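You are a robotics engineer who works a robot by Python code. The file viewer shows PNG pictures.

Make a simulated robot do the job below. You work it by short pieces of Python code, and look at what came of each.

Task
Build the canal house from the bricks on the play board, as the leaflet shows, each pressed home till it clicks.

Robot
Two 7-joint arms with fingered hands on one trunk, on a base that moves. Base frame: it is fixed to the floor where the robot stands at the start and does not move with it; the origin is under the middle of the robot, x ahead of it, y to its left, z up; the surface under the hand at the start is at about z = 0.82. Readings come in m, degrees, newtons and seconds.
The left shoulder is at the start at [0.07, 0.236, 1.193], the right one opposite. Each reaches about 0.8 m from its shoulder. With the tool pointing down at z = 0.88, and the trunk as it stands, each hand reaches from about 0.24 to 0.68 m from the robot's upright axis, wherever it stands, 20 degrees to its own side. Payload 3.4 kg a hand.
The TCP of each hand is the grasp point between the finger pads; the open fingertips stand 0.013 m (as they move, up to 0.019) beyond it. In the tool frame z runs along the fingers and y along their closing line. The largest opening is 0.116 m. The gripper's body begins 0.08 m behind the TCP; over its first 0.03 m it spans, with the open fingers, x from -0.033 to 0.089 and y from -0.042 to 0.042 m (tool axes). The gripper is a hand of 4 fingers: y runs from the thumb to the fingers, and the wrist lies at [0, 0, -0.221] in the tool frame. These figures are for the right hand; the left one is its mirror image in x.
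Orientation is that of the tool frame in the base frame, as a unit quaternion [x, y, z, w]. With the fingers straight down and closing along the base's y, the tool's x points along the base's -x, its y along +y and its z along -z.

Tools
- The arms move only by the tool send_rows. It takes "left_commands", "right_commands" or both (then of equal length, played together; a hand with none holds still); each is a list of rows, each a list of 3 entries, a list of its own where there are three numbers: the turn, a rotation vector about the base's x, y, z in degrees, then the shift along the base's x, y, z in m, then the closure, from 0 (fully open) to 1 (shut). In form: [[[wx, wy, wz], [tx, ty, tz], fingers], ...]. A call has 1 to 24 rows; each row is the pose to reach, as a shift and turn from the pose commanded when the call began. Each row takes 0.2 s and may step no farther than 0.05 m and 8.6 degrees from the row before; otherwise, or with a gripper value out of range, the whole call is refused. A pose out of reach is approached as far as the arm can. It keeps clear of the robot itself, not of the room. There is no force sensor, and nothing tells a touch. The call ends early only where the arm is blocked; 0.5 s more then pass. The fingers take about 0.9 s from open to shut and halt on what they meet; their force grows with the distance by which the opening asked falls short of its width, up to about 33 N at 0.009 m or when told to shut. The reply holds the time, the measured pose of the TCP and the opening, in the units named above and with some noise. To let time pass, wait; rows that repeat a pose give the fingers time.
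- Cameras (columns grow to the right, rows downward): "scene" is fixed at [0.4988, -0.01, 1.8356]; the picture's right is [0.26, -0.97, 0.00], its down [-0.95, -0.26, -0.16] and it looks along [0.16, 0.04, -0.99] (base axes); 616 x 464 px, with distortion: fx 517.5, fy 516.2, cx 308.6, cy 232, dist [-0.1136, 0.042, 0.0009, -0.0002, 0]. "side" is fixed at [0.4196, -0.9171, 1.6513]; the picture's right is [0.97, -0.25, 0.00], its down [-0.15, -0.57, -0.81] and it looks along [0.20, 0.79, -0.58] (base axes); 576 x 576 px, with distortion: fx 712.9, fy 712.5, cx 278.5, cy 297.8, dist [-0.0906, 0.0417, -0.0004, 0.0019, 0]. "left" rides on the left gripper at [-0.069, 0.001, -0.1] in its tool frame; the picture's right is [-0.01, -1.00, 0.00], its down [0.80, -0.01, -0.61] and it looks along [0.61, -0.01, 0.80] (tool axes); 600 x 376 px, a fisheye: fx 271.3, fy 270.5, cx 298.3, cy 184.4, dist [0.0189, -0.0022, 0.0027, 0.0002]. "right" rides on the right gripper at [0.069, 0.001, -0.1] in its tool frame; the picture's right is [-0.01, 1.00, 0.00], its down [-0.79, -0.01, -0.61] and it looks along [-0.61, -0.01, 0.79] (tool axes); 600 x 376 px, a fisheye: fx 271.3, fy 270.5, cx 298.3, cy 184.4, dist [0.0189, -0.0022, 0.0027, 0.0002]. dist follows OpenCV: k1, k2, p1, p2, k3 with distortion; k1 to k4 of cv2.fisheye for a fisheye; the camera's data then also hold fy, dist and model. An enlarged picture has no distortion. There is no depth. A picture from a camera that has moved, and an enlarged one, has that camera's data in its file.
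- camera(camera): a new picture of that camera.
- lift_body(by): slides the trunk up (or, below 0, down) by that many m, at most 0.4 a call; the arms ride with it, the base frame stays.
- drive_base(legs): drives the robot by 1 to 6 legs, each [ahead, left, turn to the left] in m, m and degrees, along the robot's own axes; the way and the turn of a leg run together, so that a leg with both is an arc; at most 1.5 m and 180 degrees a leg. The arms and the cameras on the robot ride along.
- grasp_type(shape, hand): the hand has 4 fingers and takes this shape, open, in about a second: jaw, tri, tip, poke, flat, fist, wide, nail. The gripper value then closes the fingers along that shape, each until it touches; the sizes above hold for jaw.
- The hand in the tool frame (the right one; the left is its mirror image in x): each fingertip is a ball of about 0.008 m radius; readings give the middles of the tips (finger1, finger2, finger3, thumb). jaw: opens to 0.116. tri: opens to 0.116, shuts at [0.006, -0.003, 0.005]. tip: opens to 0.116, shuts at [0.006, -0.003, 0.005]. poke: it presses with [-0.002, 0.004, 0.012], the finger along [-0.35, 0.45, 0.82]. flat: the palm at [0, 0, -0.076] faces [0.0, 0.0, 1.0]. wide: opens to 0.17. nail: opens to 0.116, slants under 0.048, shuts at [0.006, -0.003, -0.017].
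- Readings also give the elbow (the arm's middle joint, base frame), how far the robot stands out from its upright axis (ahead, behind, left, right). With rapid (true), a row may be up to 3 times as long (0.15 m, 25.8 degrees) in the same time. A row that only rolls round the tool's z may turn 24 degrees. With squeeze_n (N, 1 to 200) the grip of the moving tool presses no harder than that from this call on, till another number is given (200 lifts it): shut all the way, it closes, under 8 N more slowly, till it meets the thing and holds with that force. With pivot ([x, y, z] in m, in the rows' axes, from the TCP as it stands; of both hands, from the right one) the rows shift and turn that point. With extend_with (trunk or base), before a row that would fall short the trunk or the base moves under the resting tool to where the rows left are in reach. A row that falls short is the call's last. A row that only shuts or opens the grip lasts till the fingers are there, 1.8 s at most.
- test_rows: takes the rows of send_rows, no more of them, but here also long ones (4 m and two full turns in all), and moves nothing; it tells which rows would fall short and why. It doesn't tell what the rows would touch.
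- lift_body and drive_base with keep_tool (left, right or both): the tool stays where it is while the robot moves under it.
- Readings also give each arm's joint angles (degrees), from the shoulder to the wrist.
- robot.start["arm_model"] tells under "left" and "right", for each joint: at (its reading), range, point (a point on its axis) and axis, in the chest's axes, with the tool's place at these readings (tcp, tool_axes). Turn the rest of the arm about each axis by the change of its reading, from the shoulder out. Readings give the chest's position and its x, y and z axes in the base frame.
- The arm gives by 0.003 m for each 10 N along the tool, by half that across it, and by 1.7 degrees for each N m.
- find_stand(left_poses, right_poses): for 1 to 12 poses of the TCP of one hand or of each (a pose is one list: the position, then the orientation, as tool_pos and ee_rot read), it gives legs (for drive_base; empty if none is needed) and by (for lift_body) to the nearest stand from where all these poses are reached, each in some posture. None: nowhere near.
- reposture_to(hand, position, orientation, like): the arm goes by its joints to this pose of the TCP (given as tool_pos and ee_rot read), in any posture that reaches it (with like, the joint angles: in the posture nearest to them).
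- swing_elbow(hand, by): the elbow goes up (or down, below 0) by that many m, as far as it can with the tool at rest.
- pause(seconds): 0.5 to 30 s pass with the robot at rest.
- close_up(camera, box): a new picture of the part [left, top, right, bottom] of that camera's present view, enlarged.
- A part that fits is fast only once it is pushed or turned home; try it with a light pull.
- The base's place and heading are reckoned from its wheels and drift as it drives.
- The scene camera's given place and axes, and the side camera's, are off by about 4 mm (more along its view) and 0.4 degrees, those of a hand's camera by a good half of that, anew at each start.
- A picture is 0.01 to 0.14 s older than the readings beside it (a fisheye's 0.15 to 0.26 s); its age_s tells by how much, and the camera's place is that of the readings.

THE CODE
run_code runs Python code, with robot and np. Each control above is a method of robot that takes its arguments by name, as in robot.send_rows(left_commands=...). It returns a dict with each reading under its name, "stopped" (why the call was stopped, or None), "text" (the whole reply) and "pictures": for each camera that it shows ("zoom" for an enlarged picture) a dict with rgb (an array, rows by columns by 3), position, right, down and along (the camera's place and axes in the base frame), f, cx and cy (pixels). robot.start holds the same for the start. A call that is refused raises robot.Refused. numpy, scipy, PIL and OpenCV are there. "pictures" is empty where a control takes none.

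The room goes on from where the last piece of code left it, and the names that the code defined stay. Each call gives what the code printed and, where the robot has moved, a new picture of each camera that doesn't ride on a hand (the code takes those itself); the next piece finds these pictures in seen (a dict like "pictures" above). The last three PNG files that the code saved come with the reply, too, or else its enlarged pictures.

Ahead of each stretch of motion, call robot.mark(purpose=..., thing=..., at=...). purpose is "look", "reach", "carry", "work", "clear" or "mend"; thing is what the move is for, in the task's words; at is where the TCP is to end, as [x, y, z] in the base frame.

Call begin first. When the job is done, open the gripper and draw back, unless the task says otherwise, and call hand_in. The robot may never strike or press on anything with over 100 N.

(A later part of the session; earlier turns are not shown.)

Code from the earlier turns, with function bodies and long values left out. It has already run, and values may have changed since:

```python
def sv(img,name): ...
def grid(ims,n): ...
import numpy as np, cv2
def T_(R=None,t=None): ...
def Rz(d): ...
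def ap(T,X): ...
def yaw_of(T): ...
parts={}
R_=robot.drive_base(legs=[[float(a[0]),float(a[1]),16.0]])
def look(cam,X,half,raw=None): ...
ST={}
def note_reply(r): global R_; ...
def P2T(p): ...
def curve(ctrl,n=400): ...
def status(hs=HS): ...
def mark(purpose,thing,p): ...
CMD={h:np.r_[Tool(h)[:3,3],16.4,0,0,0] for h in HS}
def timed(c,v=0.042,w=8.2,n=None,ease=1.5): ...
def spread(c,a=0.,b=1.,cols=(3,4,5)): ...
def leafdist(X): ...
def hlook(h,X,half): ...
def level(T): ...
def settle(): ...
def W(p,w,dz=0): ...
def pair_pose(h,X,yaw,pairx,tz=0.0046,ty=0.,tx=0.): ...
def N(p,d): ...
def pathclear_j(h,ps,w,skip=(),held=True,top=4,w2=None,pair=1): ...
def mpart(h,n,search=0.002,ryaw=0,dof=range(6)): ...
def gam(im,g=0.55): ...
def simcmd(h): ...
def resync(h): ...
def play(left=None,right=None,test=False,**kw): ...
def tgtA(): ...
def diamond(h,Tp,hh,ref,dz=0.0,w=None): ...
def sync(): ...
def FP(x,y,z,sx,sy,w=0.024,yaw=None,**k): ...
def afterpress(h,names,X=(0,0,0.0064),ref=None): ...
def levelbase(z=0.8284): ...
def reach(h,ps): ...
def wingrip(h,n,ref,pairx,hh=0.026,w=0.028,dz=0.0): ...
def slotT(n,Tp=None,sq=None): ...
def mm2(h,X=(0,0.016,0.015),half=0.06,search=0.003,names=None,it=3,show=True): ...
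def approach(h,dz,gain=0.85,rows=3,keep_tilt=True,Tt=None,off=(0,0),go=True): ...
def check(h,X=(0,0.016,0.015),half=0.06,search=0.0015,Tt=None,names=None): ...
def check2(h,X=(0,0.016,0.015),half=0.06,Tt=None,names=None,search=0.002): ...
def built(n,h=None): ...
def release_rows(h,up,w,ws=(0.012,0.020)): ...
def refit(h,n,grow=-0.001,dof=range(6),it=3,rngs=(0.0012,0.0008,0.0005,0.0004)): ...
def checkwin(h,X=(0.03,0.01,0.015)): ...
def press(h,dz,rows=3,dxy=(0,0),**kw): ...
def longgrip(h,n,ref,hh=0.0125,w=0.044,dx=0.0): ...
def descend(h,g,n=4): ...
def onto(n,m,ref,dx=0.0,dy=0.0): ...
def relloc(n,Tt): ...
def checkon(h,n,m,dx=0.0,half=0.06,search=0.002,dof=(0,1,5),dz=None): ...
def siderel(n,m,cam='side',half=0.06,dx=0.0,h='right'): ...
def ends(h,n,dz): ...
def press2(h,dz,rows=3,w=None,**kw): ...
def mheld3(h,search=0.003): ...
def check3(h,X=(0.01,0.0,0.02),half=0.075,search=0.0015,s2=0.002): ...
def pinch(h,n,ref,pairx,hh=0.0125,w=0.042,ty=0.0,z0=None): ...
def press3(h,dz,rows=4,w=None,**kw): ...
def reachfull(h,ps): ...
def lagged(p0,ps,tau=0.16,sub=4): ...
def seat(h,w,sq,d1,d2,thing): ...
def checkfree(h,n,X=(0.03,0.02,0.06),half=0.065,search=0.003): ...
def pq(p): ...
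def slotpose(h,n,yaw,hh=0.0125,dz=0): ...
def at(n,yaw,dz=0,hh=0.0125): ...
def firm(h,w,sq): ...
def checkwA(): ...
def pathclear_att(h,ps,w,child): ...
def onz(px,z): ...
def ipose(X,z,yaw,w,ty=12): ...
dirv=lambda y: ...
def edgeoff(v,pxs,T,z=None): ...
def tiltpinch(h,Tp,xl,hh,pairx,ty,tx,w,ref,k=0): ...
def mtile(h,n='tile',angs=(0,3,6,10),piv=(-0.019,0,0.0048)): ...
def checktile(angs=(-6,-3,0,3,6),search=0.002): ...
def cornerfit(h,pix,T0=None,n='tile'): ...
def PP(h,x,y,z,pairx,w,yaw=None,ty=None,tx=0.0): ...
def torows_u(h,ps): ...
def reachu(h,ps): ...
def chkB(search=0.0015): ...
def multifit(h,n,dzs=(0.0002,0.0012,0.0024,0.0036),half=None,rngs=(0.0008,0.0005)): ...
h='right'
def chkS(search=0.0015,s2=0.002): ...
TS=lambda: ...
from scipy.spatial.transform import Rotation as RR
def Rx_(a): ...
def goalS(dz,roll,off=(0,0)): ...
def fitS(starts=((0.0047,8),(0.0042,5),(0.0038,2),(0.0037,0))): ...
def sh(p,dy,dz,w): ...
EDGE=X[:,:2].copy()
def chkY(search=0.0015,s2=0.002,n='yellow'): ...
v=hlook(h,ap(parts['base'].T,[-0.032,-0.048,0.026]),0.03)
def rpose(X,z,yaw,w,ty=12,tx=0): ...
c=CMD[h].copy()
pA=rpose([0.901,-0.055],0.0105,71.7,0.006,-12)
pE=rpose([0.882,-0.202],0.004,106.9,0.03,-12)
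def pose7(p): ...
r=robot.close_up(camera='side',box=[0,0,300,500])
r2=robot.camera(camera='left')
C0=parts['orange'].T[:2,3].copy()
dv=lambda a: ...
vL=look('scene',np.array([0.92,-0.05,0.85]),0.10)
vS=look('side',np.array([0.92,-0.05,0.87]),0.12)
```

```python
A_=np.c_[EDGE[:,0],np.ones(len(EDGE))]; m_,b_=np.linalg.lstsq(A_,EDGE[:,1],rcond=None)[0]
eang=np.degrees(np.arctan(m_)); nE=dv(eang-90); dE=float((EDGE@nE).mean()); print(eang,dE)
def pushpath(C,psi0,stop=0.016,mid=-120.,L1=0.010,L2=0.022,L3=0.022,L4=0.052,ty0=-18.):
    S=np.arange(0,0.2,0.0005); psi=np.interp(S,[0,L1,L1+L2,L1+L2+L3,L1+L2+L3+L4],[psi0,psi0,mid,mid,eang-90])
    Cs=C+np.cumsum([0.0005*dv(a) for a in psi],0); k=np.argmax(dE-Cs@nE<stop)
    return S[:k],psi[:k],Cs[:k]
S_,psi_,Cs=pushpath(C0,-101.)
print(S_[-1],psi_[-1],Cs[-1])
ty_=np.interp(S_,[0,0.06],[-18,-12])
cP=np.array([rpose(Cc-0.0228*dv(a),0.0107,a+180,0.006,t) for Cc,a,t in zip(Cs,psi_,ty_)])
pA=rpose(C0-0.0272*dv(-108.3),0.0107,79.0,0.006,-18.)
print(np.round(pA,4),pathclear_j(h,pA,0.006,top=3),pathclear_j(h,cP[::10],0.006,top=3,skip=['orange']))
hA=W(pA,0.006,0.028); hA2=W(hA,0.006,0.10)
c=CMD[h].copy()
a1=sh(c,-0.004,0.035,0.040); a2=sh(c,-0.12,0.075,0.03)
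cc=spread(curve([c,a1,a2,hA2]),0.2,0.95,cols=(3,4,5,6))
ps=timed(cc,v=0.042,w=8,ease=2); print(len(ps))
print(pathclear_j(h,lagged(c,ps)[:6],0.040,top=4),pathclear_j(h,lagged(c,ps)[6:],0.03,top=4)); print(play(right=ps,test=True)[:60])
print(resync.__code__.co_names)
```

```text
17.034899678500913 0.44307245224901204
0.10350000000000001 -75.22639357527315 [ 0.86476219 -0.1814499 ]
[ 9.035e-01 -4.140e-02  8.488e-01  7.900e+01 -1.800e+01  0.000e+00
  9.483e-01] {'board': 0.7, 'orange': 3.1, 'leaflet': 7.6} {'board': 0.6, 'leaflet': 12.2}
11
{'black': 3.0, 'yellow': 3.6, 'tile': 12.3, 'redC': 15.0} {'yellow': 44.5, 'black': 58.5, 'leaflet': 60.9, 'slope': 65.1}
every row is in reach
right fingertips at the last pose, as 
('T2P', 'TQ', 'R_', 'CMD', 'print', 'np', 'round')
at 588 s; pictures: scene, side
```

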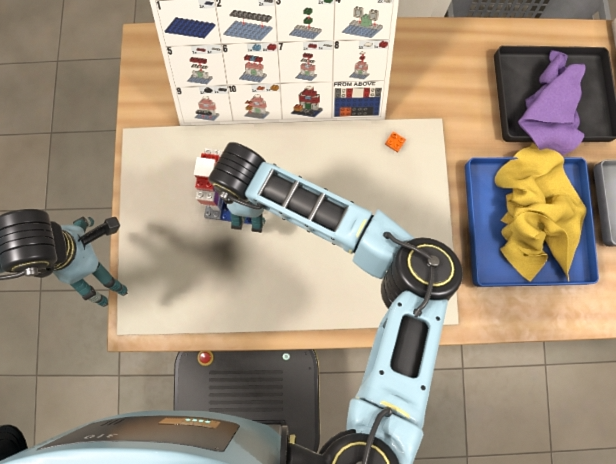

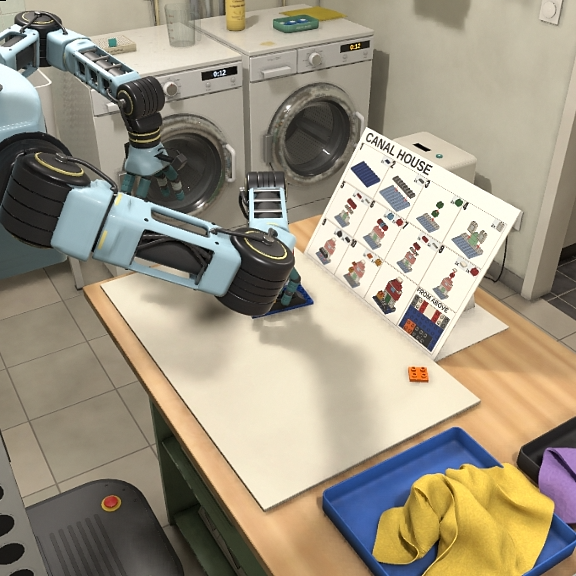

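```python
mark('reach','orange plate',pA)
play(right=ps,squeeze_n=5)
r=robot.lift_body(by=-0.10); note_reply(r); print(r.get('stopped'))
for k in CMD: CMD[k][2]-=0.10
settle(); status()
print(np.round(simcmd('right')[0]*1000,2),np.round(simcmd('left')[0]*1000,2),R_['chest position'])
mpart(h,'orange',search=0.006,ryaw=4)
vS=look('side',np.array([0.90,-0.06,0.86]),0.09)
sv(grid([ST['img','orange'],vS.rgb],2),'a.png')
```

```text
None
left t 593.6 at [499.8 360.7 878.2] [-4.526e+01  1.200e-01  3.000e-02] err [-0.15  0.73 -1.76] [-0.26  0.12  0.03] open 0.1156 q [96.9, 56.5, -106.8, 132.0, -94.8, 79.3, -76.1]
   tips [[-18.8, 65.9, 5.3], [19.4, 66.4, 4.7], [19.1, -65.6, 5.0], [-19.4, -65.6, 5.2]]
right t 593.6 at [903.1 -41.1 876.1] [ 78.47 -17.87   0.26] err [-0.37  0.35 -0.68] [-0.53  0.13  0.26] open 0.0074 q [72.0, 41.7, -65.2, 51.4, -93.3, 81.3, 33.4]
   tips [[19.0, 10.6, 4.9], [-20.0, 10.3, 3.7], [-18.7, -10.7, 4.5], [18.8, -11.5, 3.4]]
[ 0.08 -0.09 -0.42] [ 0.11  1.2  -0.65] [0.216, 0.1025, 1.1487]
right orange d [-0.03 -0.02  0.09] xyz   892.62   -83.54   828.40  yaw -107.89 pitch   0.08 roll   0.27 n 274/275 med 0.23
   in tool xyz    56.25     2.61    32.59  yaw    7.24 pitch  17.78 roll -177.50
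   tips in part [[-25.8, -11.0, 37.9], [-62.3, -15.0, 51.0], [-63.8, 5.9, 49.8], [-28.2, 11.0, 39.2]]
at 594 s; pictures: scene, side, a.png
```

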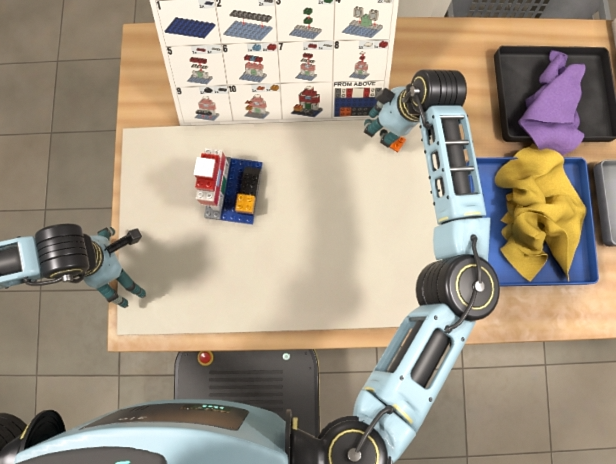

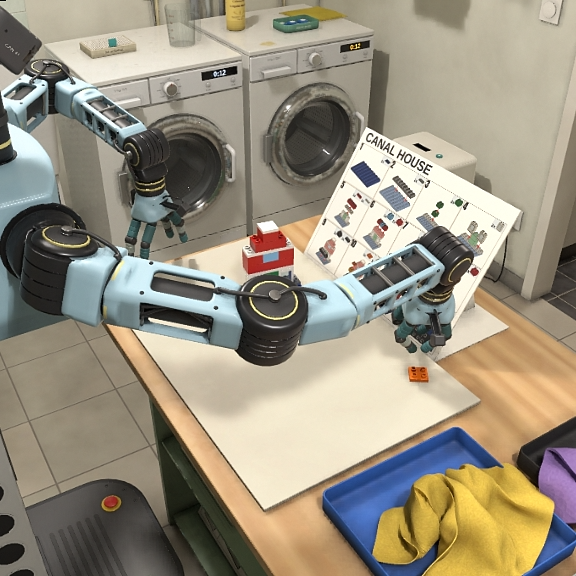

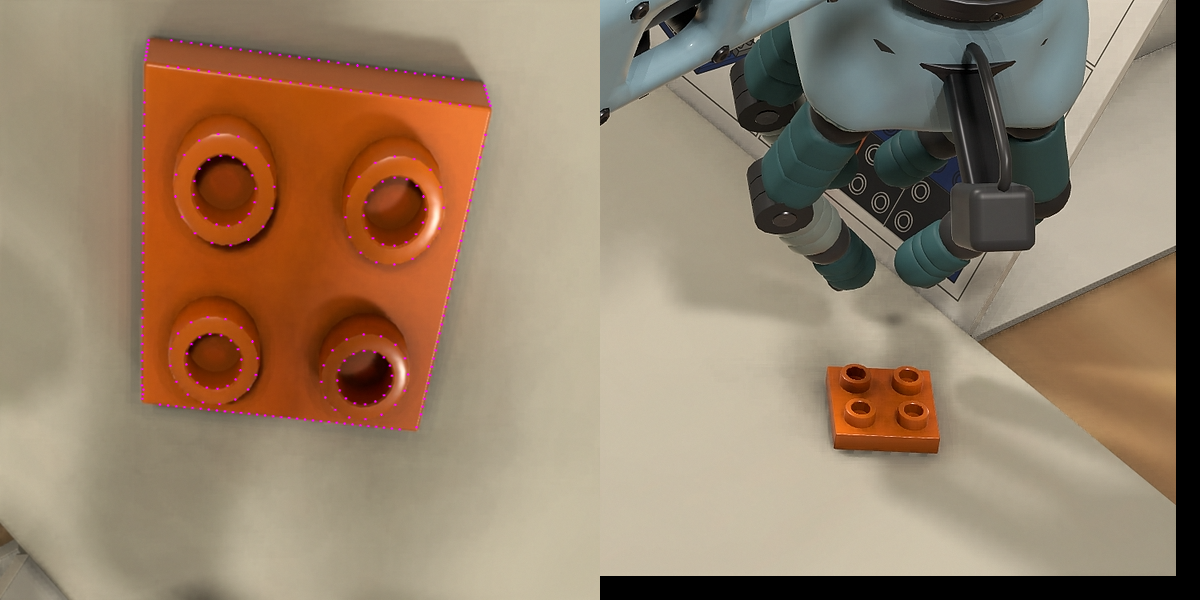

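```python
C0=parts['orange'].T[:2,3].copy()
pA=rpose(C0-0.0268*dv(-108.0),0.0104,79.0,0.006,-18.)
play(right=descend(h,pA,n=4),squeeze_n=5); settle(); status([h])
mpart(h,'orange',search=0.003)
vS=look('side',np.array([0.90,-0.055,0.845]),0.06)
sv(grid([ST['img','orange'],vS.rgb],2),'a.png')
```

```text
right t 595.5 at [905.3 -40.7 849. ] [ 78.56 -17.94   0.2 ] err [1.17 0.86 0.54] [-0.44  0.06  0.2 ] open 0.0074 q [69.7, 40.4, -65.6, 49.0, -93.4, 78.3, 31.6]
   tips [[19.0, 10.6, 4.9], [-20.0, 10.3, 3.7], [-18.7, -10.7, 4.5], [18.8, -11.5, 3.4]]
right orange d [ 0.01 -0.   -0.05] xyz   893.04   -83.97   827.79  yaw -107.89 pitch   0.08 roll   0.22 n 269/270 med 0.22
   in tool xyz    48.03     2.77     6.14  yaw    7.24 pitch  17.79 roll -177.55
   tips in part [[-26.1, -11.0, 10.2], [-62.6, -15.1, 23.3], [-64.1, 5.9, 22.1], [-28.5, 11.0, 11.6]]
at 596 s; pictures: scene, side, a.png
```

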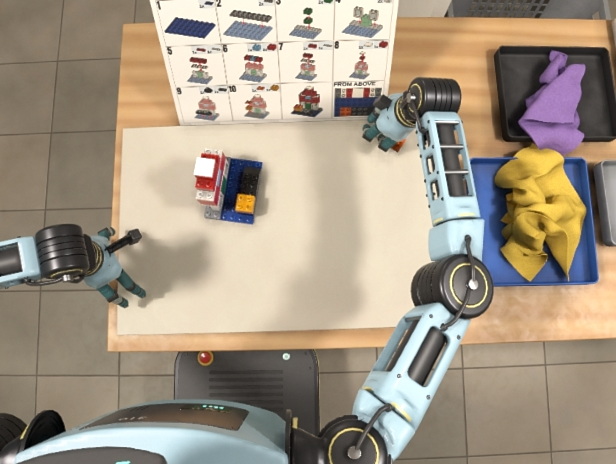

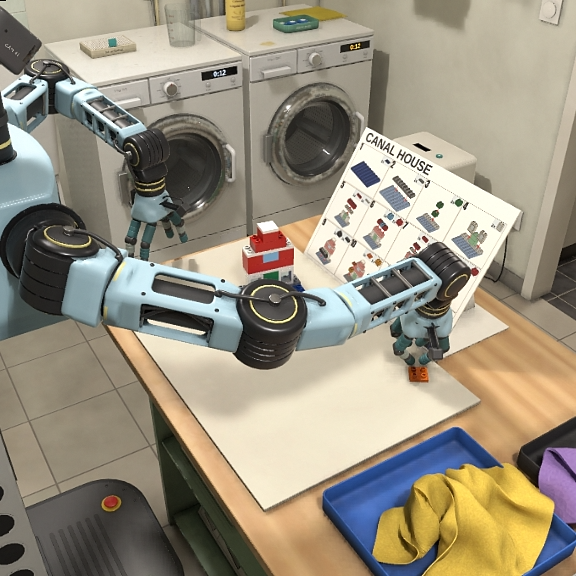

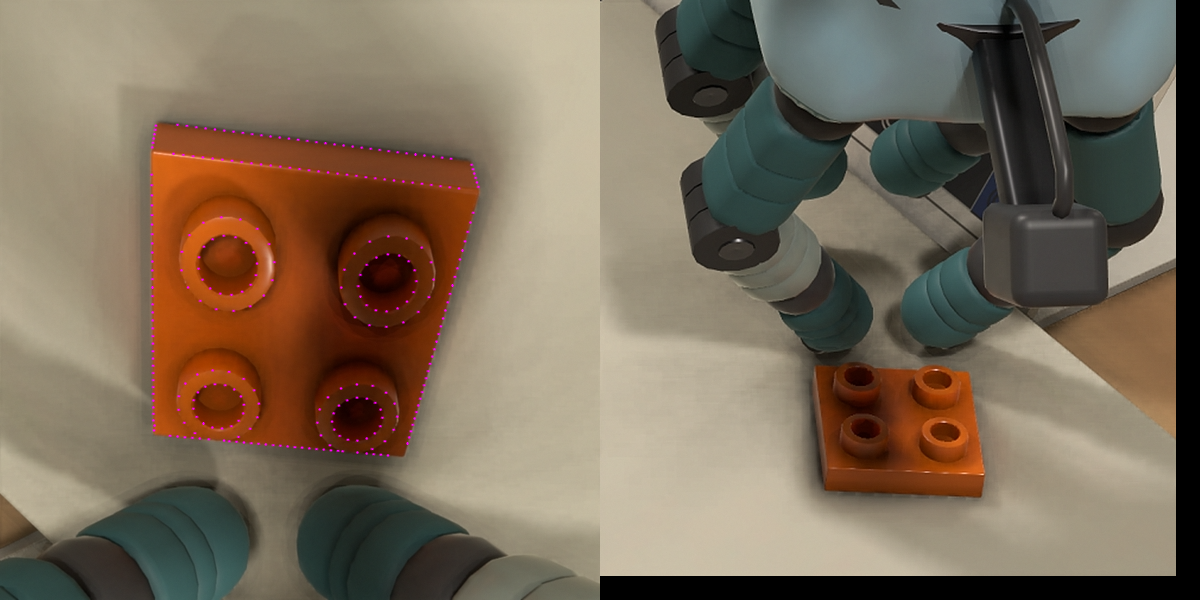

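```python
C0=parts['orange'].T[:2,3].copy()
S_,psi_,Cs=pushpath(C0,-101.,stop=0.017,L4=0.047)
ty_=np.interp(S_,[0,0.06],[-18,-12]); hh_=np.interp(S_,[0,0.06],[0.0108,0.0106])
cP=np.array([rpose(Cc-0.0228*dv(a),z,a+180,0.006,t) for Cc,a,t,z in zip(Cs,psi_,ty_,hh_)])
cP=np.vstack([CMD[h],cP[4:]])
ps=timed(cP,v=0.010,w=6.5,ease=2); print(len(ps),psi_[-1],Cs[-1],np.round(ps[-1],4))
print(pathclear_j(h,ps,0.006,top=3,skip=['orange']))
mark('work','orange plate',ps[-1])
play(right=ps,squeeze_n=5); settle(); status([h])
T=T_(Rz(psi_[-1]),np.r_[Cs[-1],0.8284]); parts['orange'].T=T
mpart(h,'orange',search=0.006,ryaw=8)
vS=look('side',T[:3,3]+[0,-0.02,0.03],0.11)
sv(grid([ST['img','orange'],vS.rgb],2),'a.png')
```

```text
17 -72.96510032149908 [ 0.867476   -0.17971665] [  0.8556  -0.1409   0.8469 107.0349 -12.       0.       0.9483]
{'board': 0.5, 'leaflet': 8.7}
right t 599.8 at [ 856.8 -140.1  846.8] [ 1.065e+02 -1.204e+01 -9.000e-02] err [ 1.23  0.82 -0.07] [-0.53 -0.04 -0.09] open 0.0057 q [67.2, 53.7, -66.6, 58.0, -91.6, 86.4, 1.0]
   tips [[19.4, 11.1, 4.9], [-20.0, 10.3, 3.7], [-18.7, -10.7, 4.5], [17.6, -10.5, 4.2]]
right orange d [ 0.   -0.02  0.06] xyz   866.98  -179.31   828.92  yaw  -77.78 pitch  -0.33 roll   0.10 n 263/263 med 0.34
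   in tool xyz    42.88     0.36     9.23  yaw    4.93 pitch  12.29 roll -178.88
   tips in part [[-21.0, -12.5, 9.3], [-59.2, -14.9, 18.9], [-59.9, 6.1, 17.8], [-24.4, 8.8, 10.3]]
at 600 s; pictures: scene, side, a.png
```

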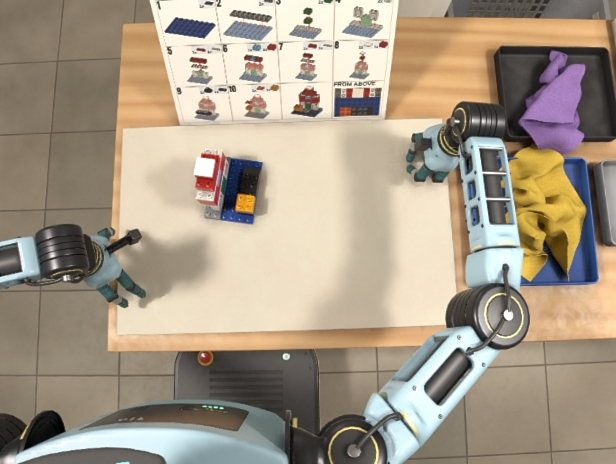

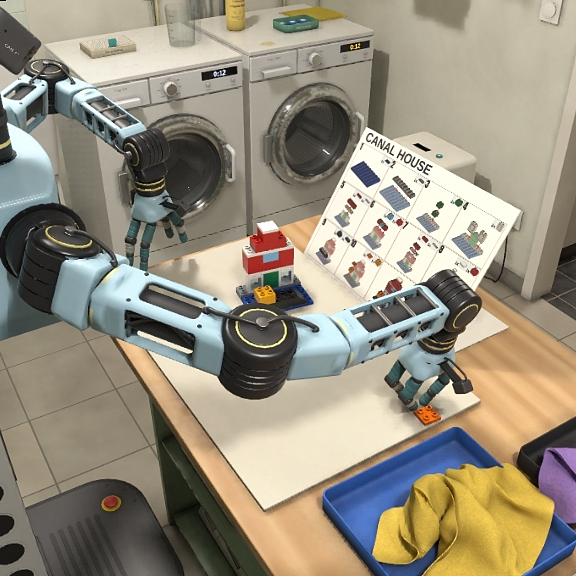

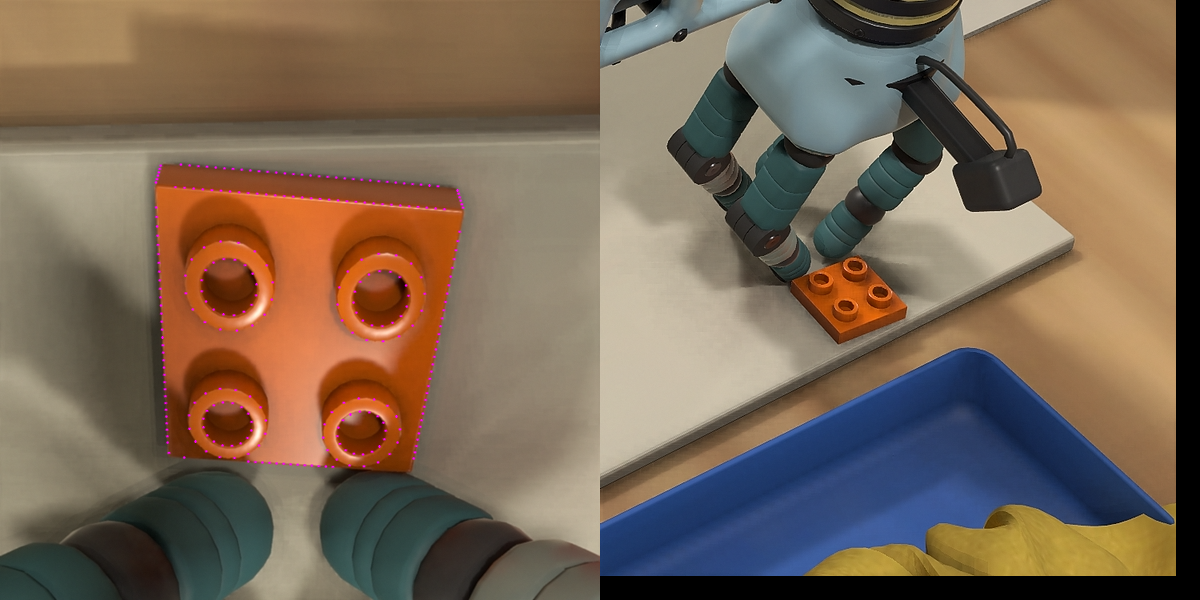

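```python
def edgeline(show=True):
    T=level(parts['orange'].T); zb=T[2,3]
    X0=T[:2,3]+(dE-T[:2,3]@nE)*nE
    v=hlook(h,np.r_[X0,zb],0.035); lum=v.rgb.astype(float).mean(2); out=[]
    e=dv(eang)
    for s in (-0.032,-0.026,-0.020,0.020,0.026,0.032):
        ds=np.arange(-0.008,0.012,0.0001)
        P=np.array([np.r_[X0+s*e+d*nE,zb] for d in ds]); px=np.array(v.proj(P))[:,:2] if hasattr(v,'proj') else None
        prof=np.mean([cv2.remap(lum.astype(np.float32),(px[:,0]+k).astype(np.float32)[None],px[:,1].astype(np.float32)[None],cv2.INTER_LINEAR)[0] for k in range(-4,5)],0)
        out.append((s,ds,prof))
    return v,out
print([a for a in dir(ST['view','orange']) if not a.startswith('_')])
v,out=edgeline()
img=np.full((600,800,3),255,np.uint8)
for i,(s,ds,prof) in enumerate(out):
    pts=np.c_[(ds+0.008)*40000,600-prof*3].astype(np.int32); cv2.polylines(img,[pts],False,[(255,0,0),(200,100,0),(0,150,0),(0,150,200),(0,0,255),(150,0,150)][i],1)
for d in range(-8,12): cv2.line(img,((d+8)*40,0),((d+8)*40,600),(220,220,220),1); cv2.putText(img,str(d),((d+8)*40,590),0,0.4,(0,0,0))
print('centre inside scene edge',(dE-parts['orange'].T[:2,3]@nE)*1000)
sv(grid([v.rgb,img],2),'a.png')
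```

```text
['T', 'Tn', 'cam', 'cx', 'cy', 'f', 'img', 'mask', 'onz', 'proj', 'ray', 'rgb', 'scale']
centre inside scene edge 17.640820121066938
at 600 s; pictures: a.png
```

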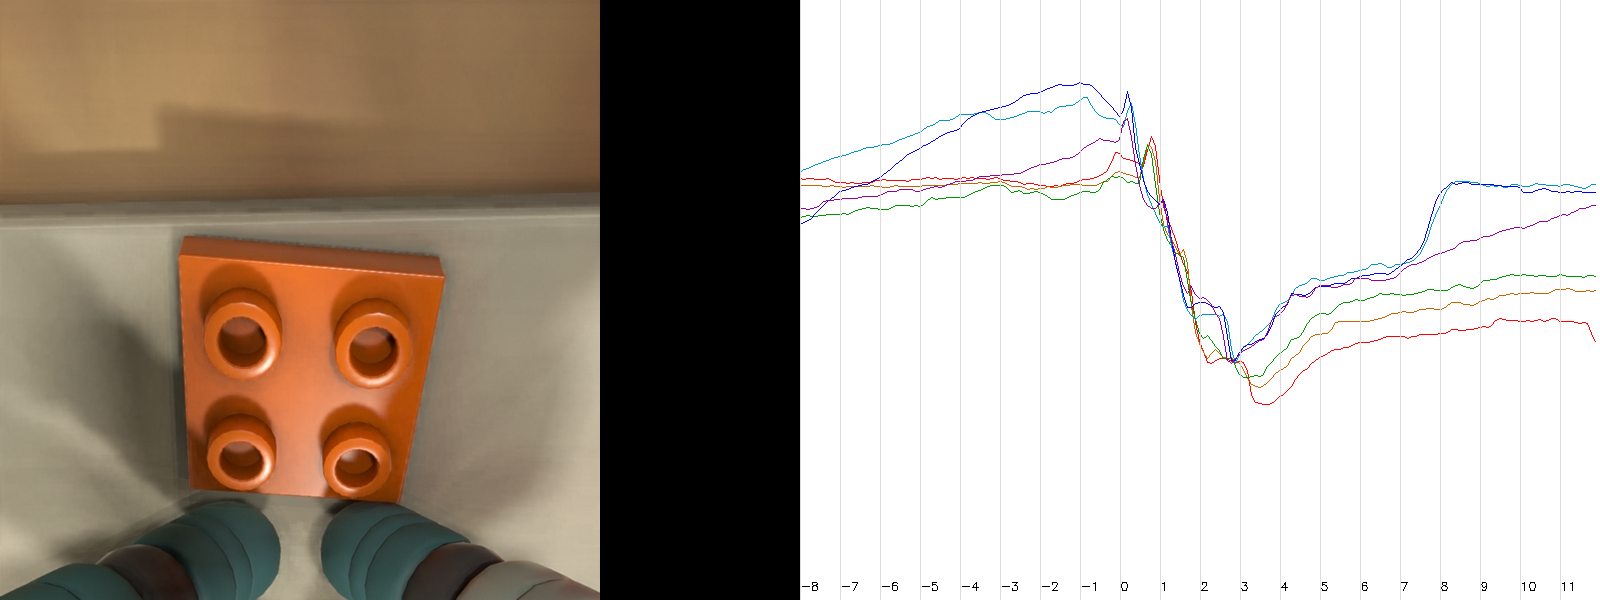

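```python
dE2=dE+0.0007
c=CMD[h].copy(); Pm=ap(P2T(c),[0.019,0,0.004])[:2]
rows=[]
for f in np.linspace(0,1,30):
    rows.append(rpose(Pm+f*0.0135*nE-dv(eang)*0.0228*np.radians(3.0*min(1,2*f)),0.0106,c[3]+3.0*min(1,2*f),0.006,-12.))
ps=timed(np.array(rows),n=5)
play(right=ps,squeeze_n=5); settle(); status([h])
T=parts['orange'].T.copy(); T=T_(Rz(yaw_of(T)+3),T[:3,3]+np.r_[0.0135*nE,0]); parts['orange'].T=T
mpart(h,'orange',search=0.003,ryaw=4)
def showedge():
    v,out=edgeline(); img=np.full((600,800,3),255,np.uint8)
    for d in range(-8,12): cv2.line(img,((d+8)*40,0),((d+8)*40,600),(220,220,220),1); cv2.putText(img,str(d),((d+8)*40,590),0,0.4,(0,0,0))
    for i,(s,ds,prof) in enumerate(out):
        pts=np.c_[(ds+0.008)*40000,600-prof*3].astype(np.int32); cv2.polylines(img,[pts],False,[(255,0,0),(200,100,0),(0,150,0),(0,150,200),(0,0,255),(150,0,150)][i],1)
    print('centre inside d=0',(dE-parts['orange'].T[:2,3]@nE)*1000)
    return np.hstack([v.rgb,img])
sv(showedge(),'a.png')
```

```text
right t 601.7 at [ 857.8 -155.6  845.9] [ 1.0982e+02 -1.2010e+01 -8.0000e-02] err [ 0.22 -1.12 -0.92] [-0.21 -0.01 -0.08] open 0.0075 q [67.8, 53.4, -66.7, 54.7, -91.6, 87.5, -5.1]
   tips [[18.1, 11.1, 3.7], [-20.0, 10.3, 3.7], [-18.7, -10.7, 4.5], [19.6, -11.1, 4.0]]
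right orange d [ 0.01  0.03 -0.08] xyz   871.72  -191.32   828.58  yaw  -71.89 pitch   0.03 roll   0.16 n 262/262 med 0.36
   in tool xyz    42.39    -0.72     9.68  yaw    1.96 pitch  11.96 roll -179.44
   tips in part [[-22.1, -12.5, 10.9], [-59.4, -13.0, 18.8], [-59.0, 8.1, 17.7], [-21.5, 9.7, 10.3]]
centre inside d=0 4.77649394374019
at 602 s; pictures: scene, side, a.png
```

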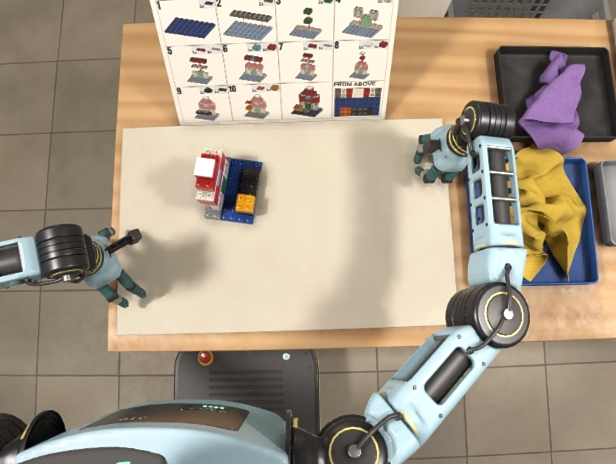

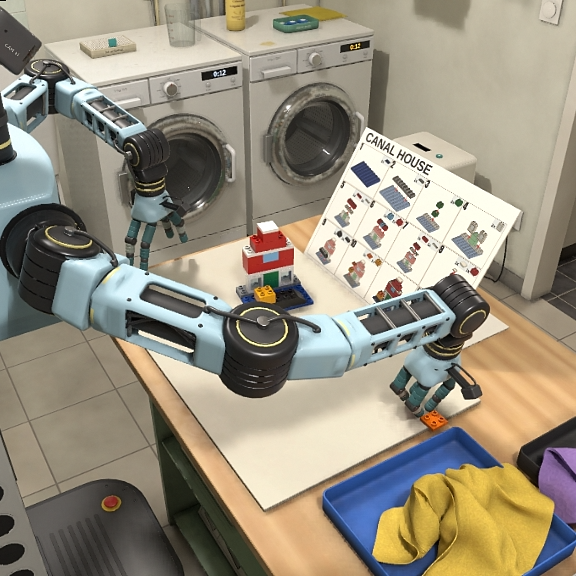

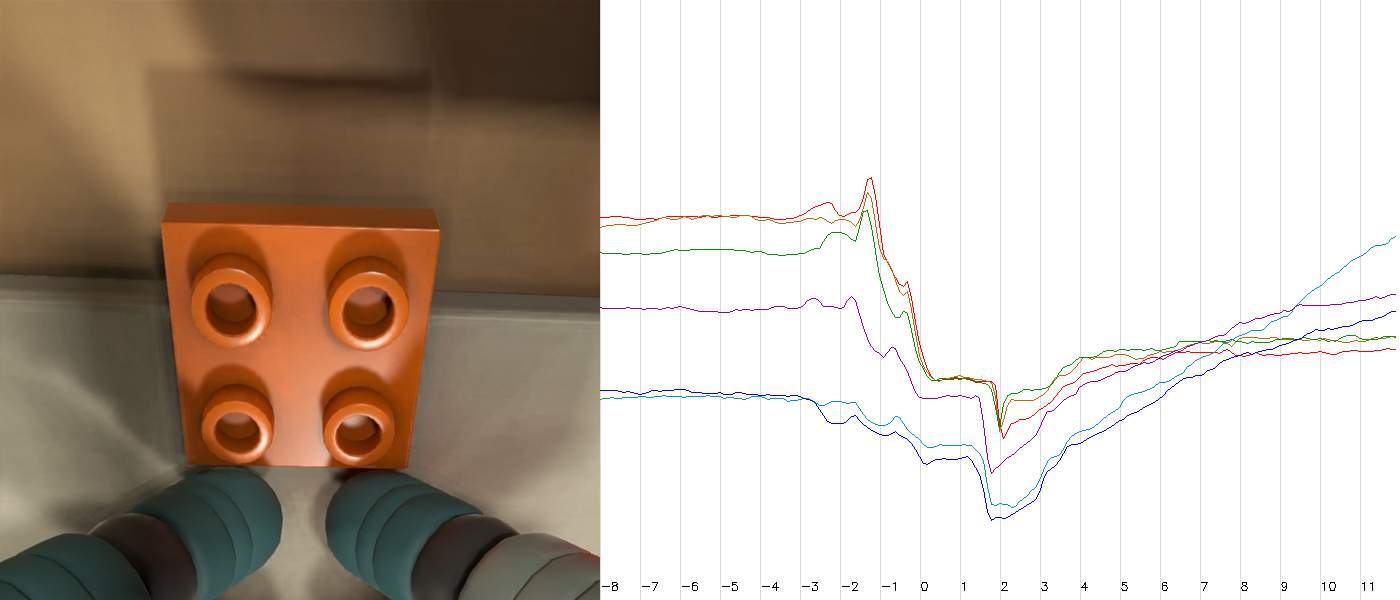

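```python
Tp=level(parts['orange'].T); yw=yaw_of(Tp)+180
def OP(x,z,w,y=0.,ty=-12.): return rpose(ap(Tp,[x*1e-3,y*1e-3,0])[:2],z*1e-3+Tp[2,3]-0.8284,yw,w,ty)
ps=np.array([OP(-24,12.5,0.020,-0.8),OP(-24,13,0.044,-0.4),OP(-20,13,0.044),OP(-8,13,0.044),OP(6,12.8,0.044),OP(12,12.5,0.044)])
print(np.round(ps[0]-CMD[h],4)); print(play(right=np.vstack([ps,[OP(12,4,0.044)]]),test=True)[:60])
mark('reach','orange plate',OP(11.8,4,0.044))
play(right=ps,squeeze_n=5); settle(); status([h])
mpart(h,'orange',search=0.003,ryaw=0)
vS=look('side',parts['orange'].T[:3,3]+[0,-0.02,0.03],0.09)
sv(np.hstack([showedge(),cv2.resize(vS.rgb,(600,600))]),'a.png')
```

```text
[ 5.0000e-04  2.6000e-03  2.1000e-03 -1.9205e+00  0.0000e+00  0.0000e+00
 -1.2070e-01]
every row is in reach
right fingertips at the last pose, as 
right t 604.3 at [ 871.3 -185.   847.7] [ 1.0776e+02 -1.2140e+01  3.0000e-02] err [ 1.4   0.84 -1.2 ] [-0.36 -0.14  0.03] open 0.0446 q [69.9, 51.2, -66.5, 44.7, -92.2, 88.4, -10.6]
   tips [[18.4, 30.2, 3.6], [-19.0, 30.8, 4.4], [-19.4, -30.7, 4.8], [19.2, -29.5, 4.4]]
right orange d [-0.   -0.02  0.03] xyz   871.51  -193.23   828.28  yaw  -71.91 pitch   0.05 roll   0.39 n 265/265 med 0.36
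   in tool xyz    11.64     0.80    18.65  yaw    0.03 pitch  11.95 roll -179.60
   tips in part [[9.7, -29.3, 13.5], [-27.0, -29.9, 20.5], [-27.5, 31.6, 19.8], [10.3, 30.4, 12.2]]
centre inside d=0 3.004389584439715
at 604 s; pictures: scene, side, a.png
```

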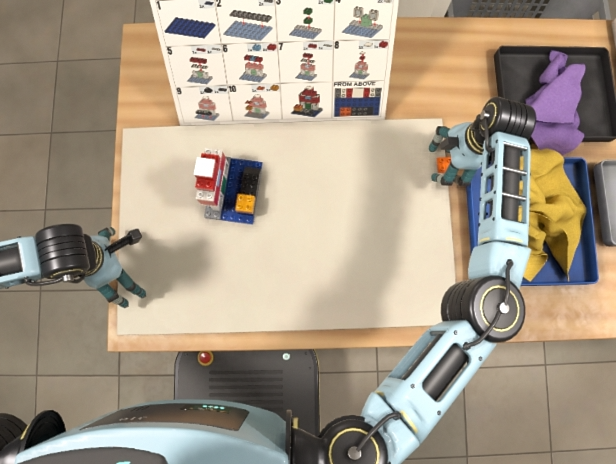

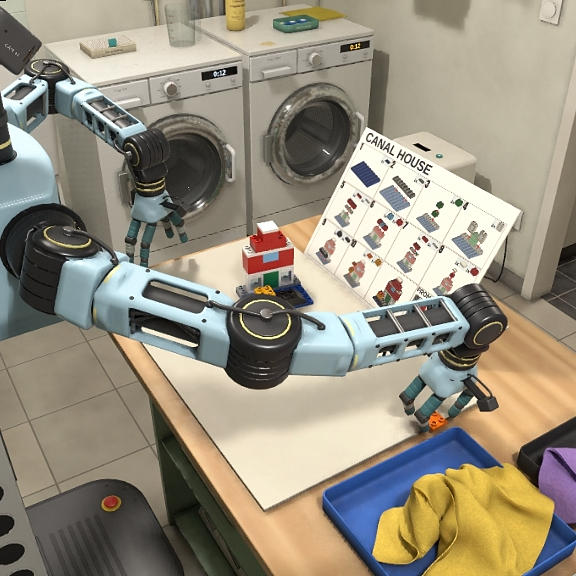

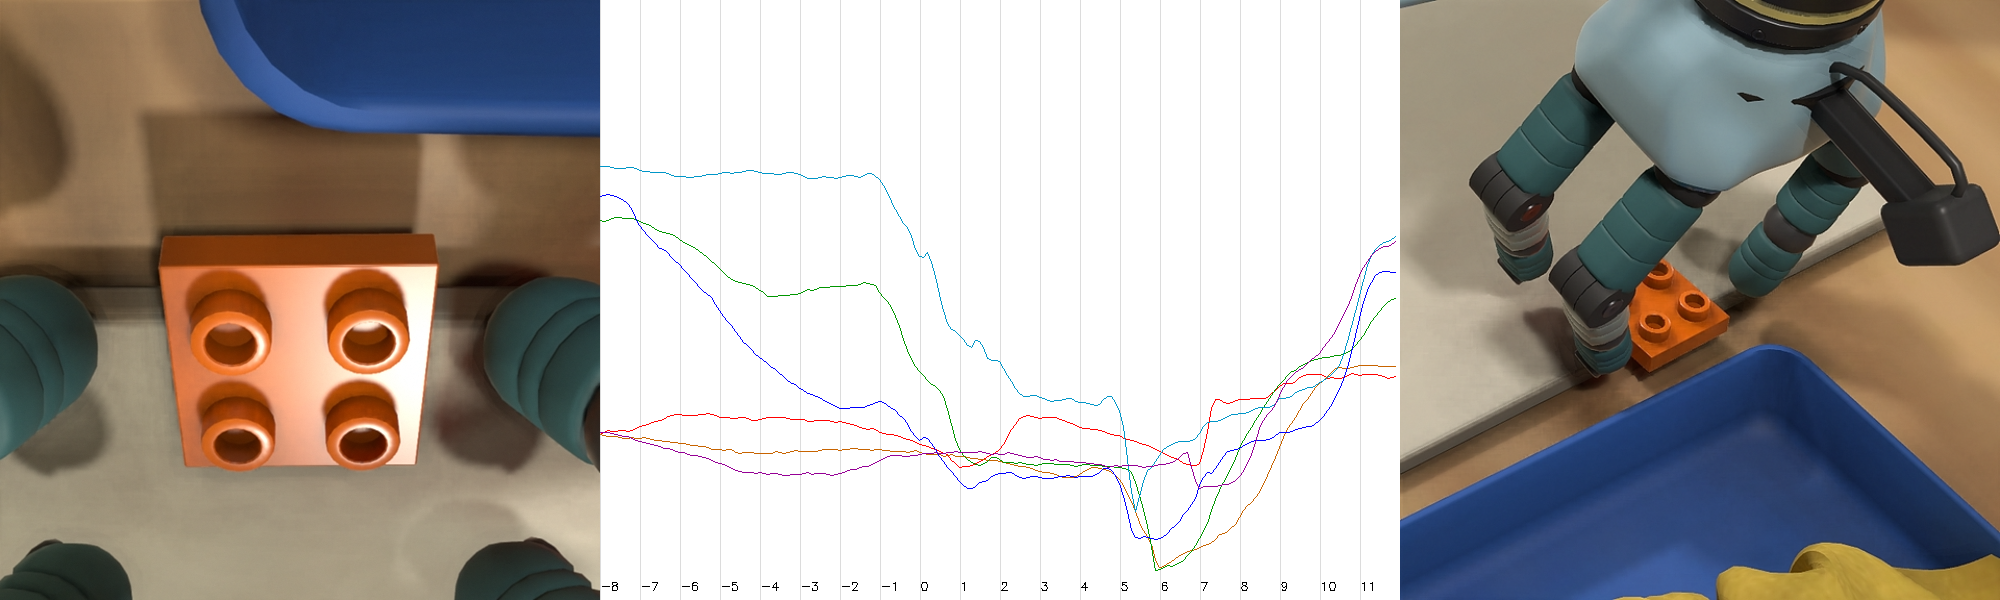

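```python
Tp=level(parts['orange'].T); yw=yaw_of(Tp)+180
ps=np.array([OP(12.2,12.3,0.044),OP(12.2,10,0.044),OP(12,6,0.044),OP(12,3.7,0.044)])
play(right=ps,squeeze_n=5); settle(); status([h])
mpart(h,'orange',search=0.003,ryaw=0)
vS=look('side',parts['orange'].T[:3,3]+[0,-0.01,0.01],0.055)
sv(grid([ST['img','orange'],gam(vS.rgb,0.7)],2),'a.png')
```

```text
right t 606.0 at [ 870.1 -188.8  839.4] [ 1.0767e+02 -1.2120e+01  3.0000e-02] err [ 0.34 -1.02 -0.43] [-0.42 -0.12  0.03] open 0.0446 q [69.0, 51.0, -66.6, 43.9, -92.0, 87.5, -11.4]
   tips [[18.4, 30.2, 3.6], [-19.0, 30.8, 4.4], [-19.4, -30.7, 4.8], [19.2, -29.5, 4.4]]
right orange d [ 0.01  0.02 -0.03] xyz   872.47  -191.66   828.32  yaw  -71.88 pitch   0.09 roll   0.33 n 263/263 med 0.36
   in tool xyz     6.86    -1.40    10.32  yaw   -0.04 pitch  11.91 roll -179.68
   tips in part [[12.7, -31.6, 4.4], [-24.1, -32.1, 11.3], [-24.5, 29.4, 10.7], [13.3, 28.1, 3.1]]
at 606 s; pictures: scene, side, a.png
```

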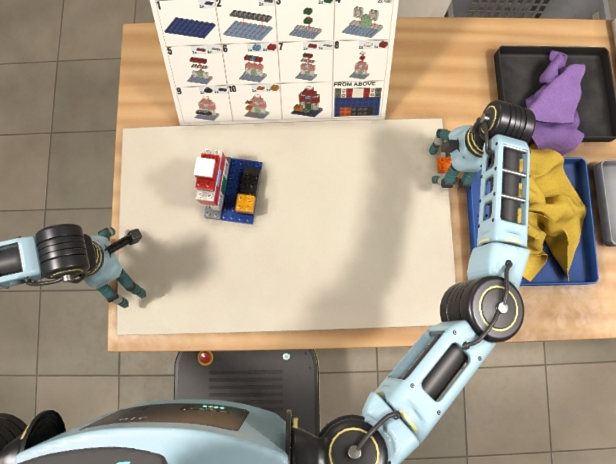

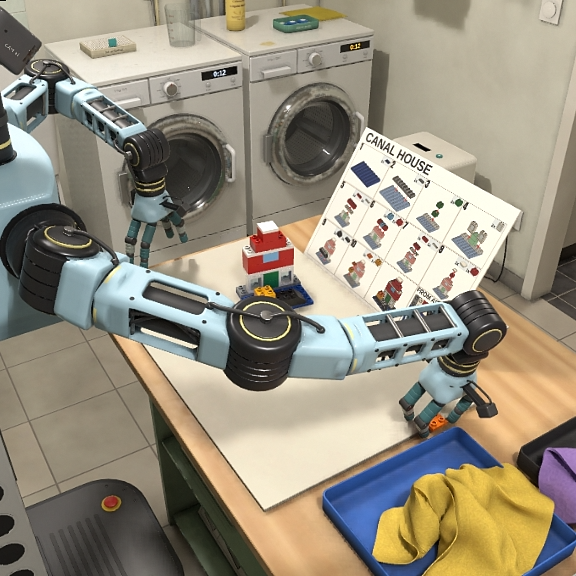

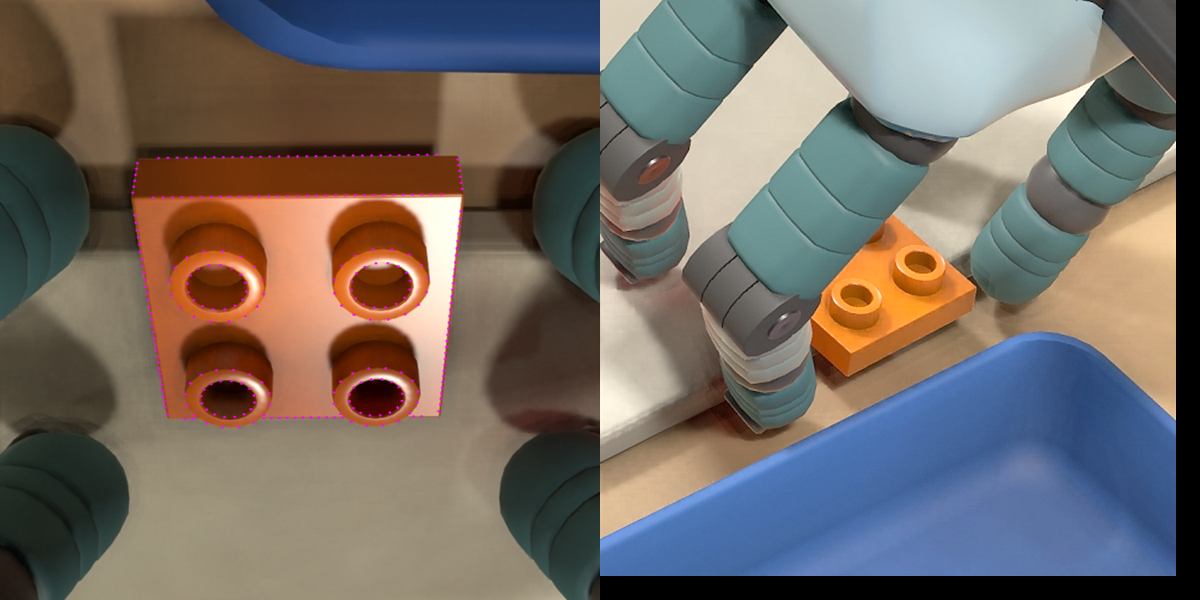

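```python
Tp=level(parts['orange'].T); yw=yaw_of(Tp)+180
g=OP(11.3,3.6,0.038); g[:2]=CMD[h][:2]+0.75*(g[:2]-CMD[h][:2]); print(np.round(g-CMD[h],4))
play(right=[g,g],squeeze_n=8); settle(); status([h])
mpart(h,'orange',search=0.003,ryaw=0)
sv(ST['img','orange'],'a.png')
```

```text
[ 0.0006  0.0017 -0.0001  0.0349  0.      0.      0.0517]
right t 607.4 at [ 870.  -187.3  841.2] [ 1.0759e+02 -1.2040e+01  1.0000e-02] err [-0.23 -1.25  1.42] [-0.53 -0.04  0.01] open 0.0371 q [69.0, 51.0, -66.6, 44.2, -92.1, 87.4, -10.9]
   tips [[18.9, 26.7, 5.7], [-18.5, 26.4, 4.3], [-19.2, -26.4, 5.4], [17.1, -27.3, 5.5]]
right orange d [-0.01 -0.01  0.03] xyz   872.66  -191.10   827.87  yaw  -71.70 pitch   0.16 roll   0.29 n 264/264 med 0.36
   in tool xyz     7.86    -0.71    10.51  yaw   -0.18 pitch  11.84 roll -179.75
   tips in part [[11.7, -27.4, 2.6], [-24.6, -27.0, 11.6], [-25.4, 25.8, 10.4], [10.1, 26.6, 2.9]]
at 607 s; pictures: scene, side, a.png
```

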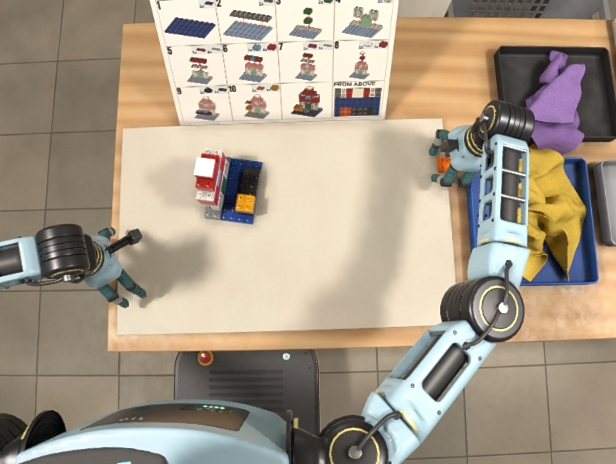

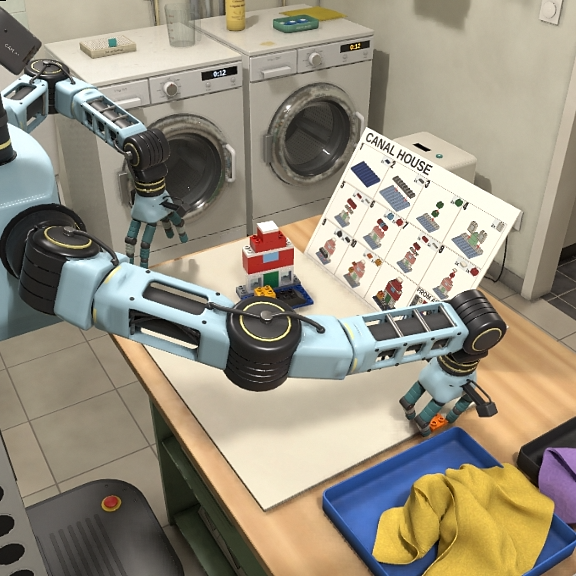

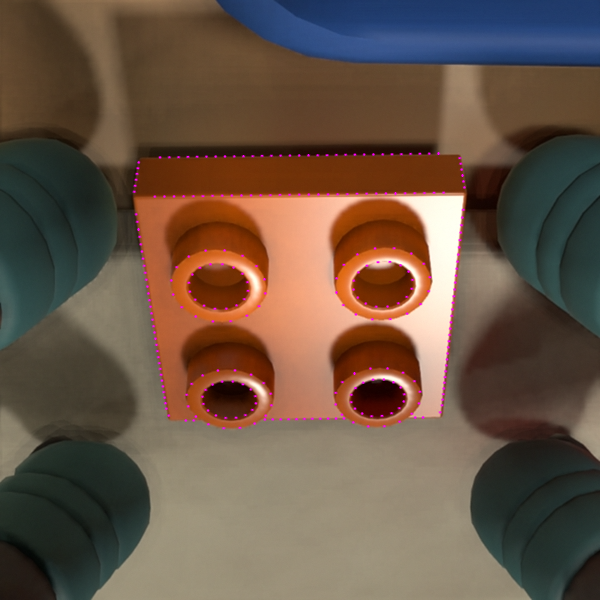

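```python
c=CMD[h].copy()
play(right=[W(c,0.034),W(c,0.0305),W(c,0.0265),W(c,0.0265)],squeeze_n=8); settle(); status([h])
mpart(h,'orange',search=0.002,ryaw=4)
vS=look('side',parts['orange'].T[:3,3]+[0,-0.01,0.01],0.055)
sv(grid([ST['img','orange'],gam(vS.rgb,0.7)],2),'a.png')
```

```text
right t 609.6 at [ 870.3 -186.7  840.9] [107.69 -12.08  -0.  ] err [ 0.02 -0.65  1.07] [-0.43 -0.08 -0.  ] open 0.0276 q [69.0, 51.0, -66.6, 44.2, -92.1, 87.4, -11.0]
   tips [[19.6, 21.0, 3.7], [-19.2, 12.9, 2.1], [-19.2, -12.5, 2.8], [19.3, -22.1, 3.9]]
right orange d [ 0. -0.  0.] xyz   872.77  -191.31   828.42  yaw  -70.95 pitch   0.57 roll   0.16 n 240/240 med 0.34
   in tool xyz     7.97    -0.75     9.92  yaw   -0.94 pitch  11.43 roll 179.96
   tips in part [[12.3, -21.9, 3.9], [-25.3, -13.2, 13.1], [-25.0, 12.2, 12.3], [12.6, 21.2, 3.6]]
at 610 s; pictures: scene, side, a.png
```

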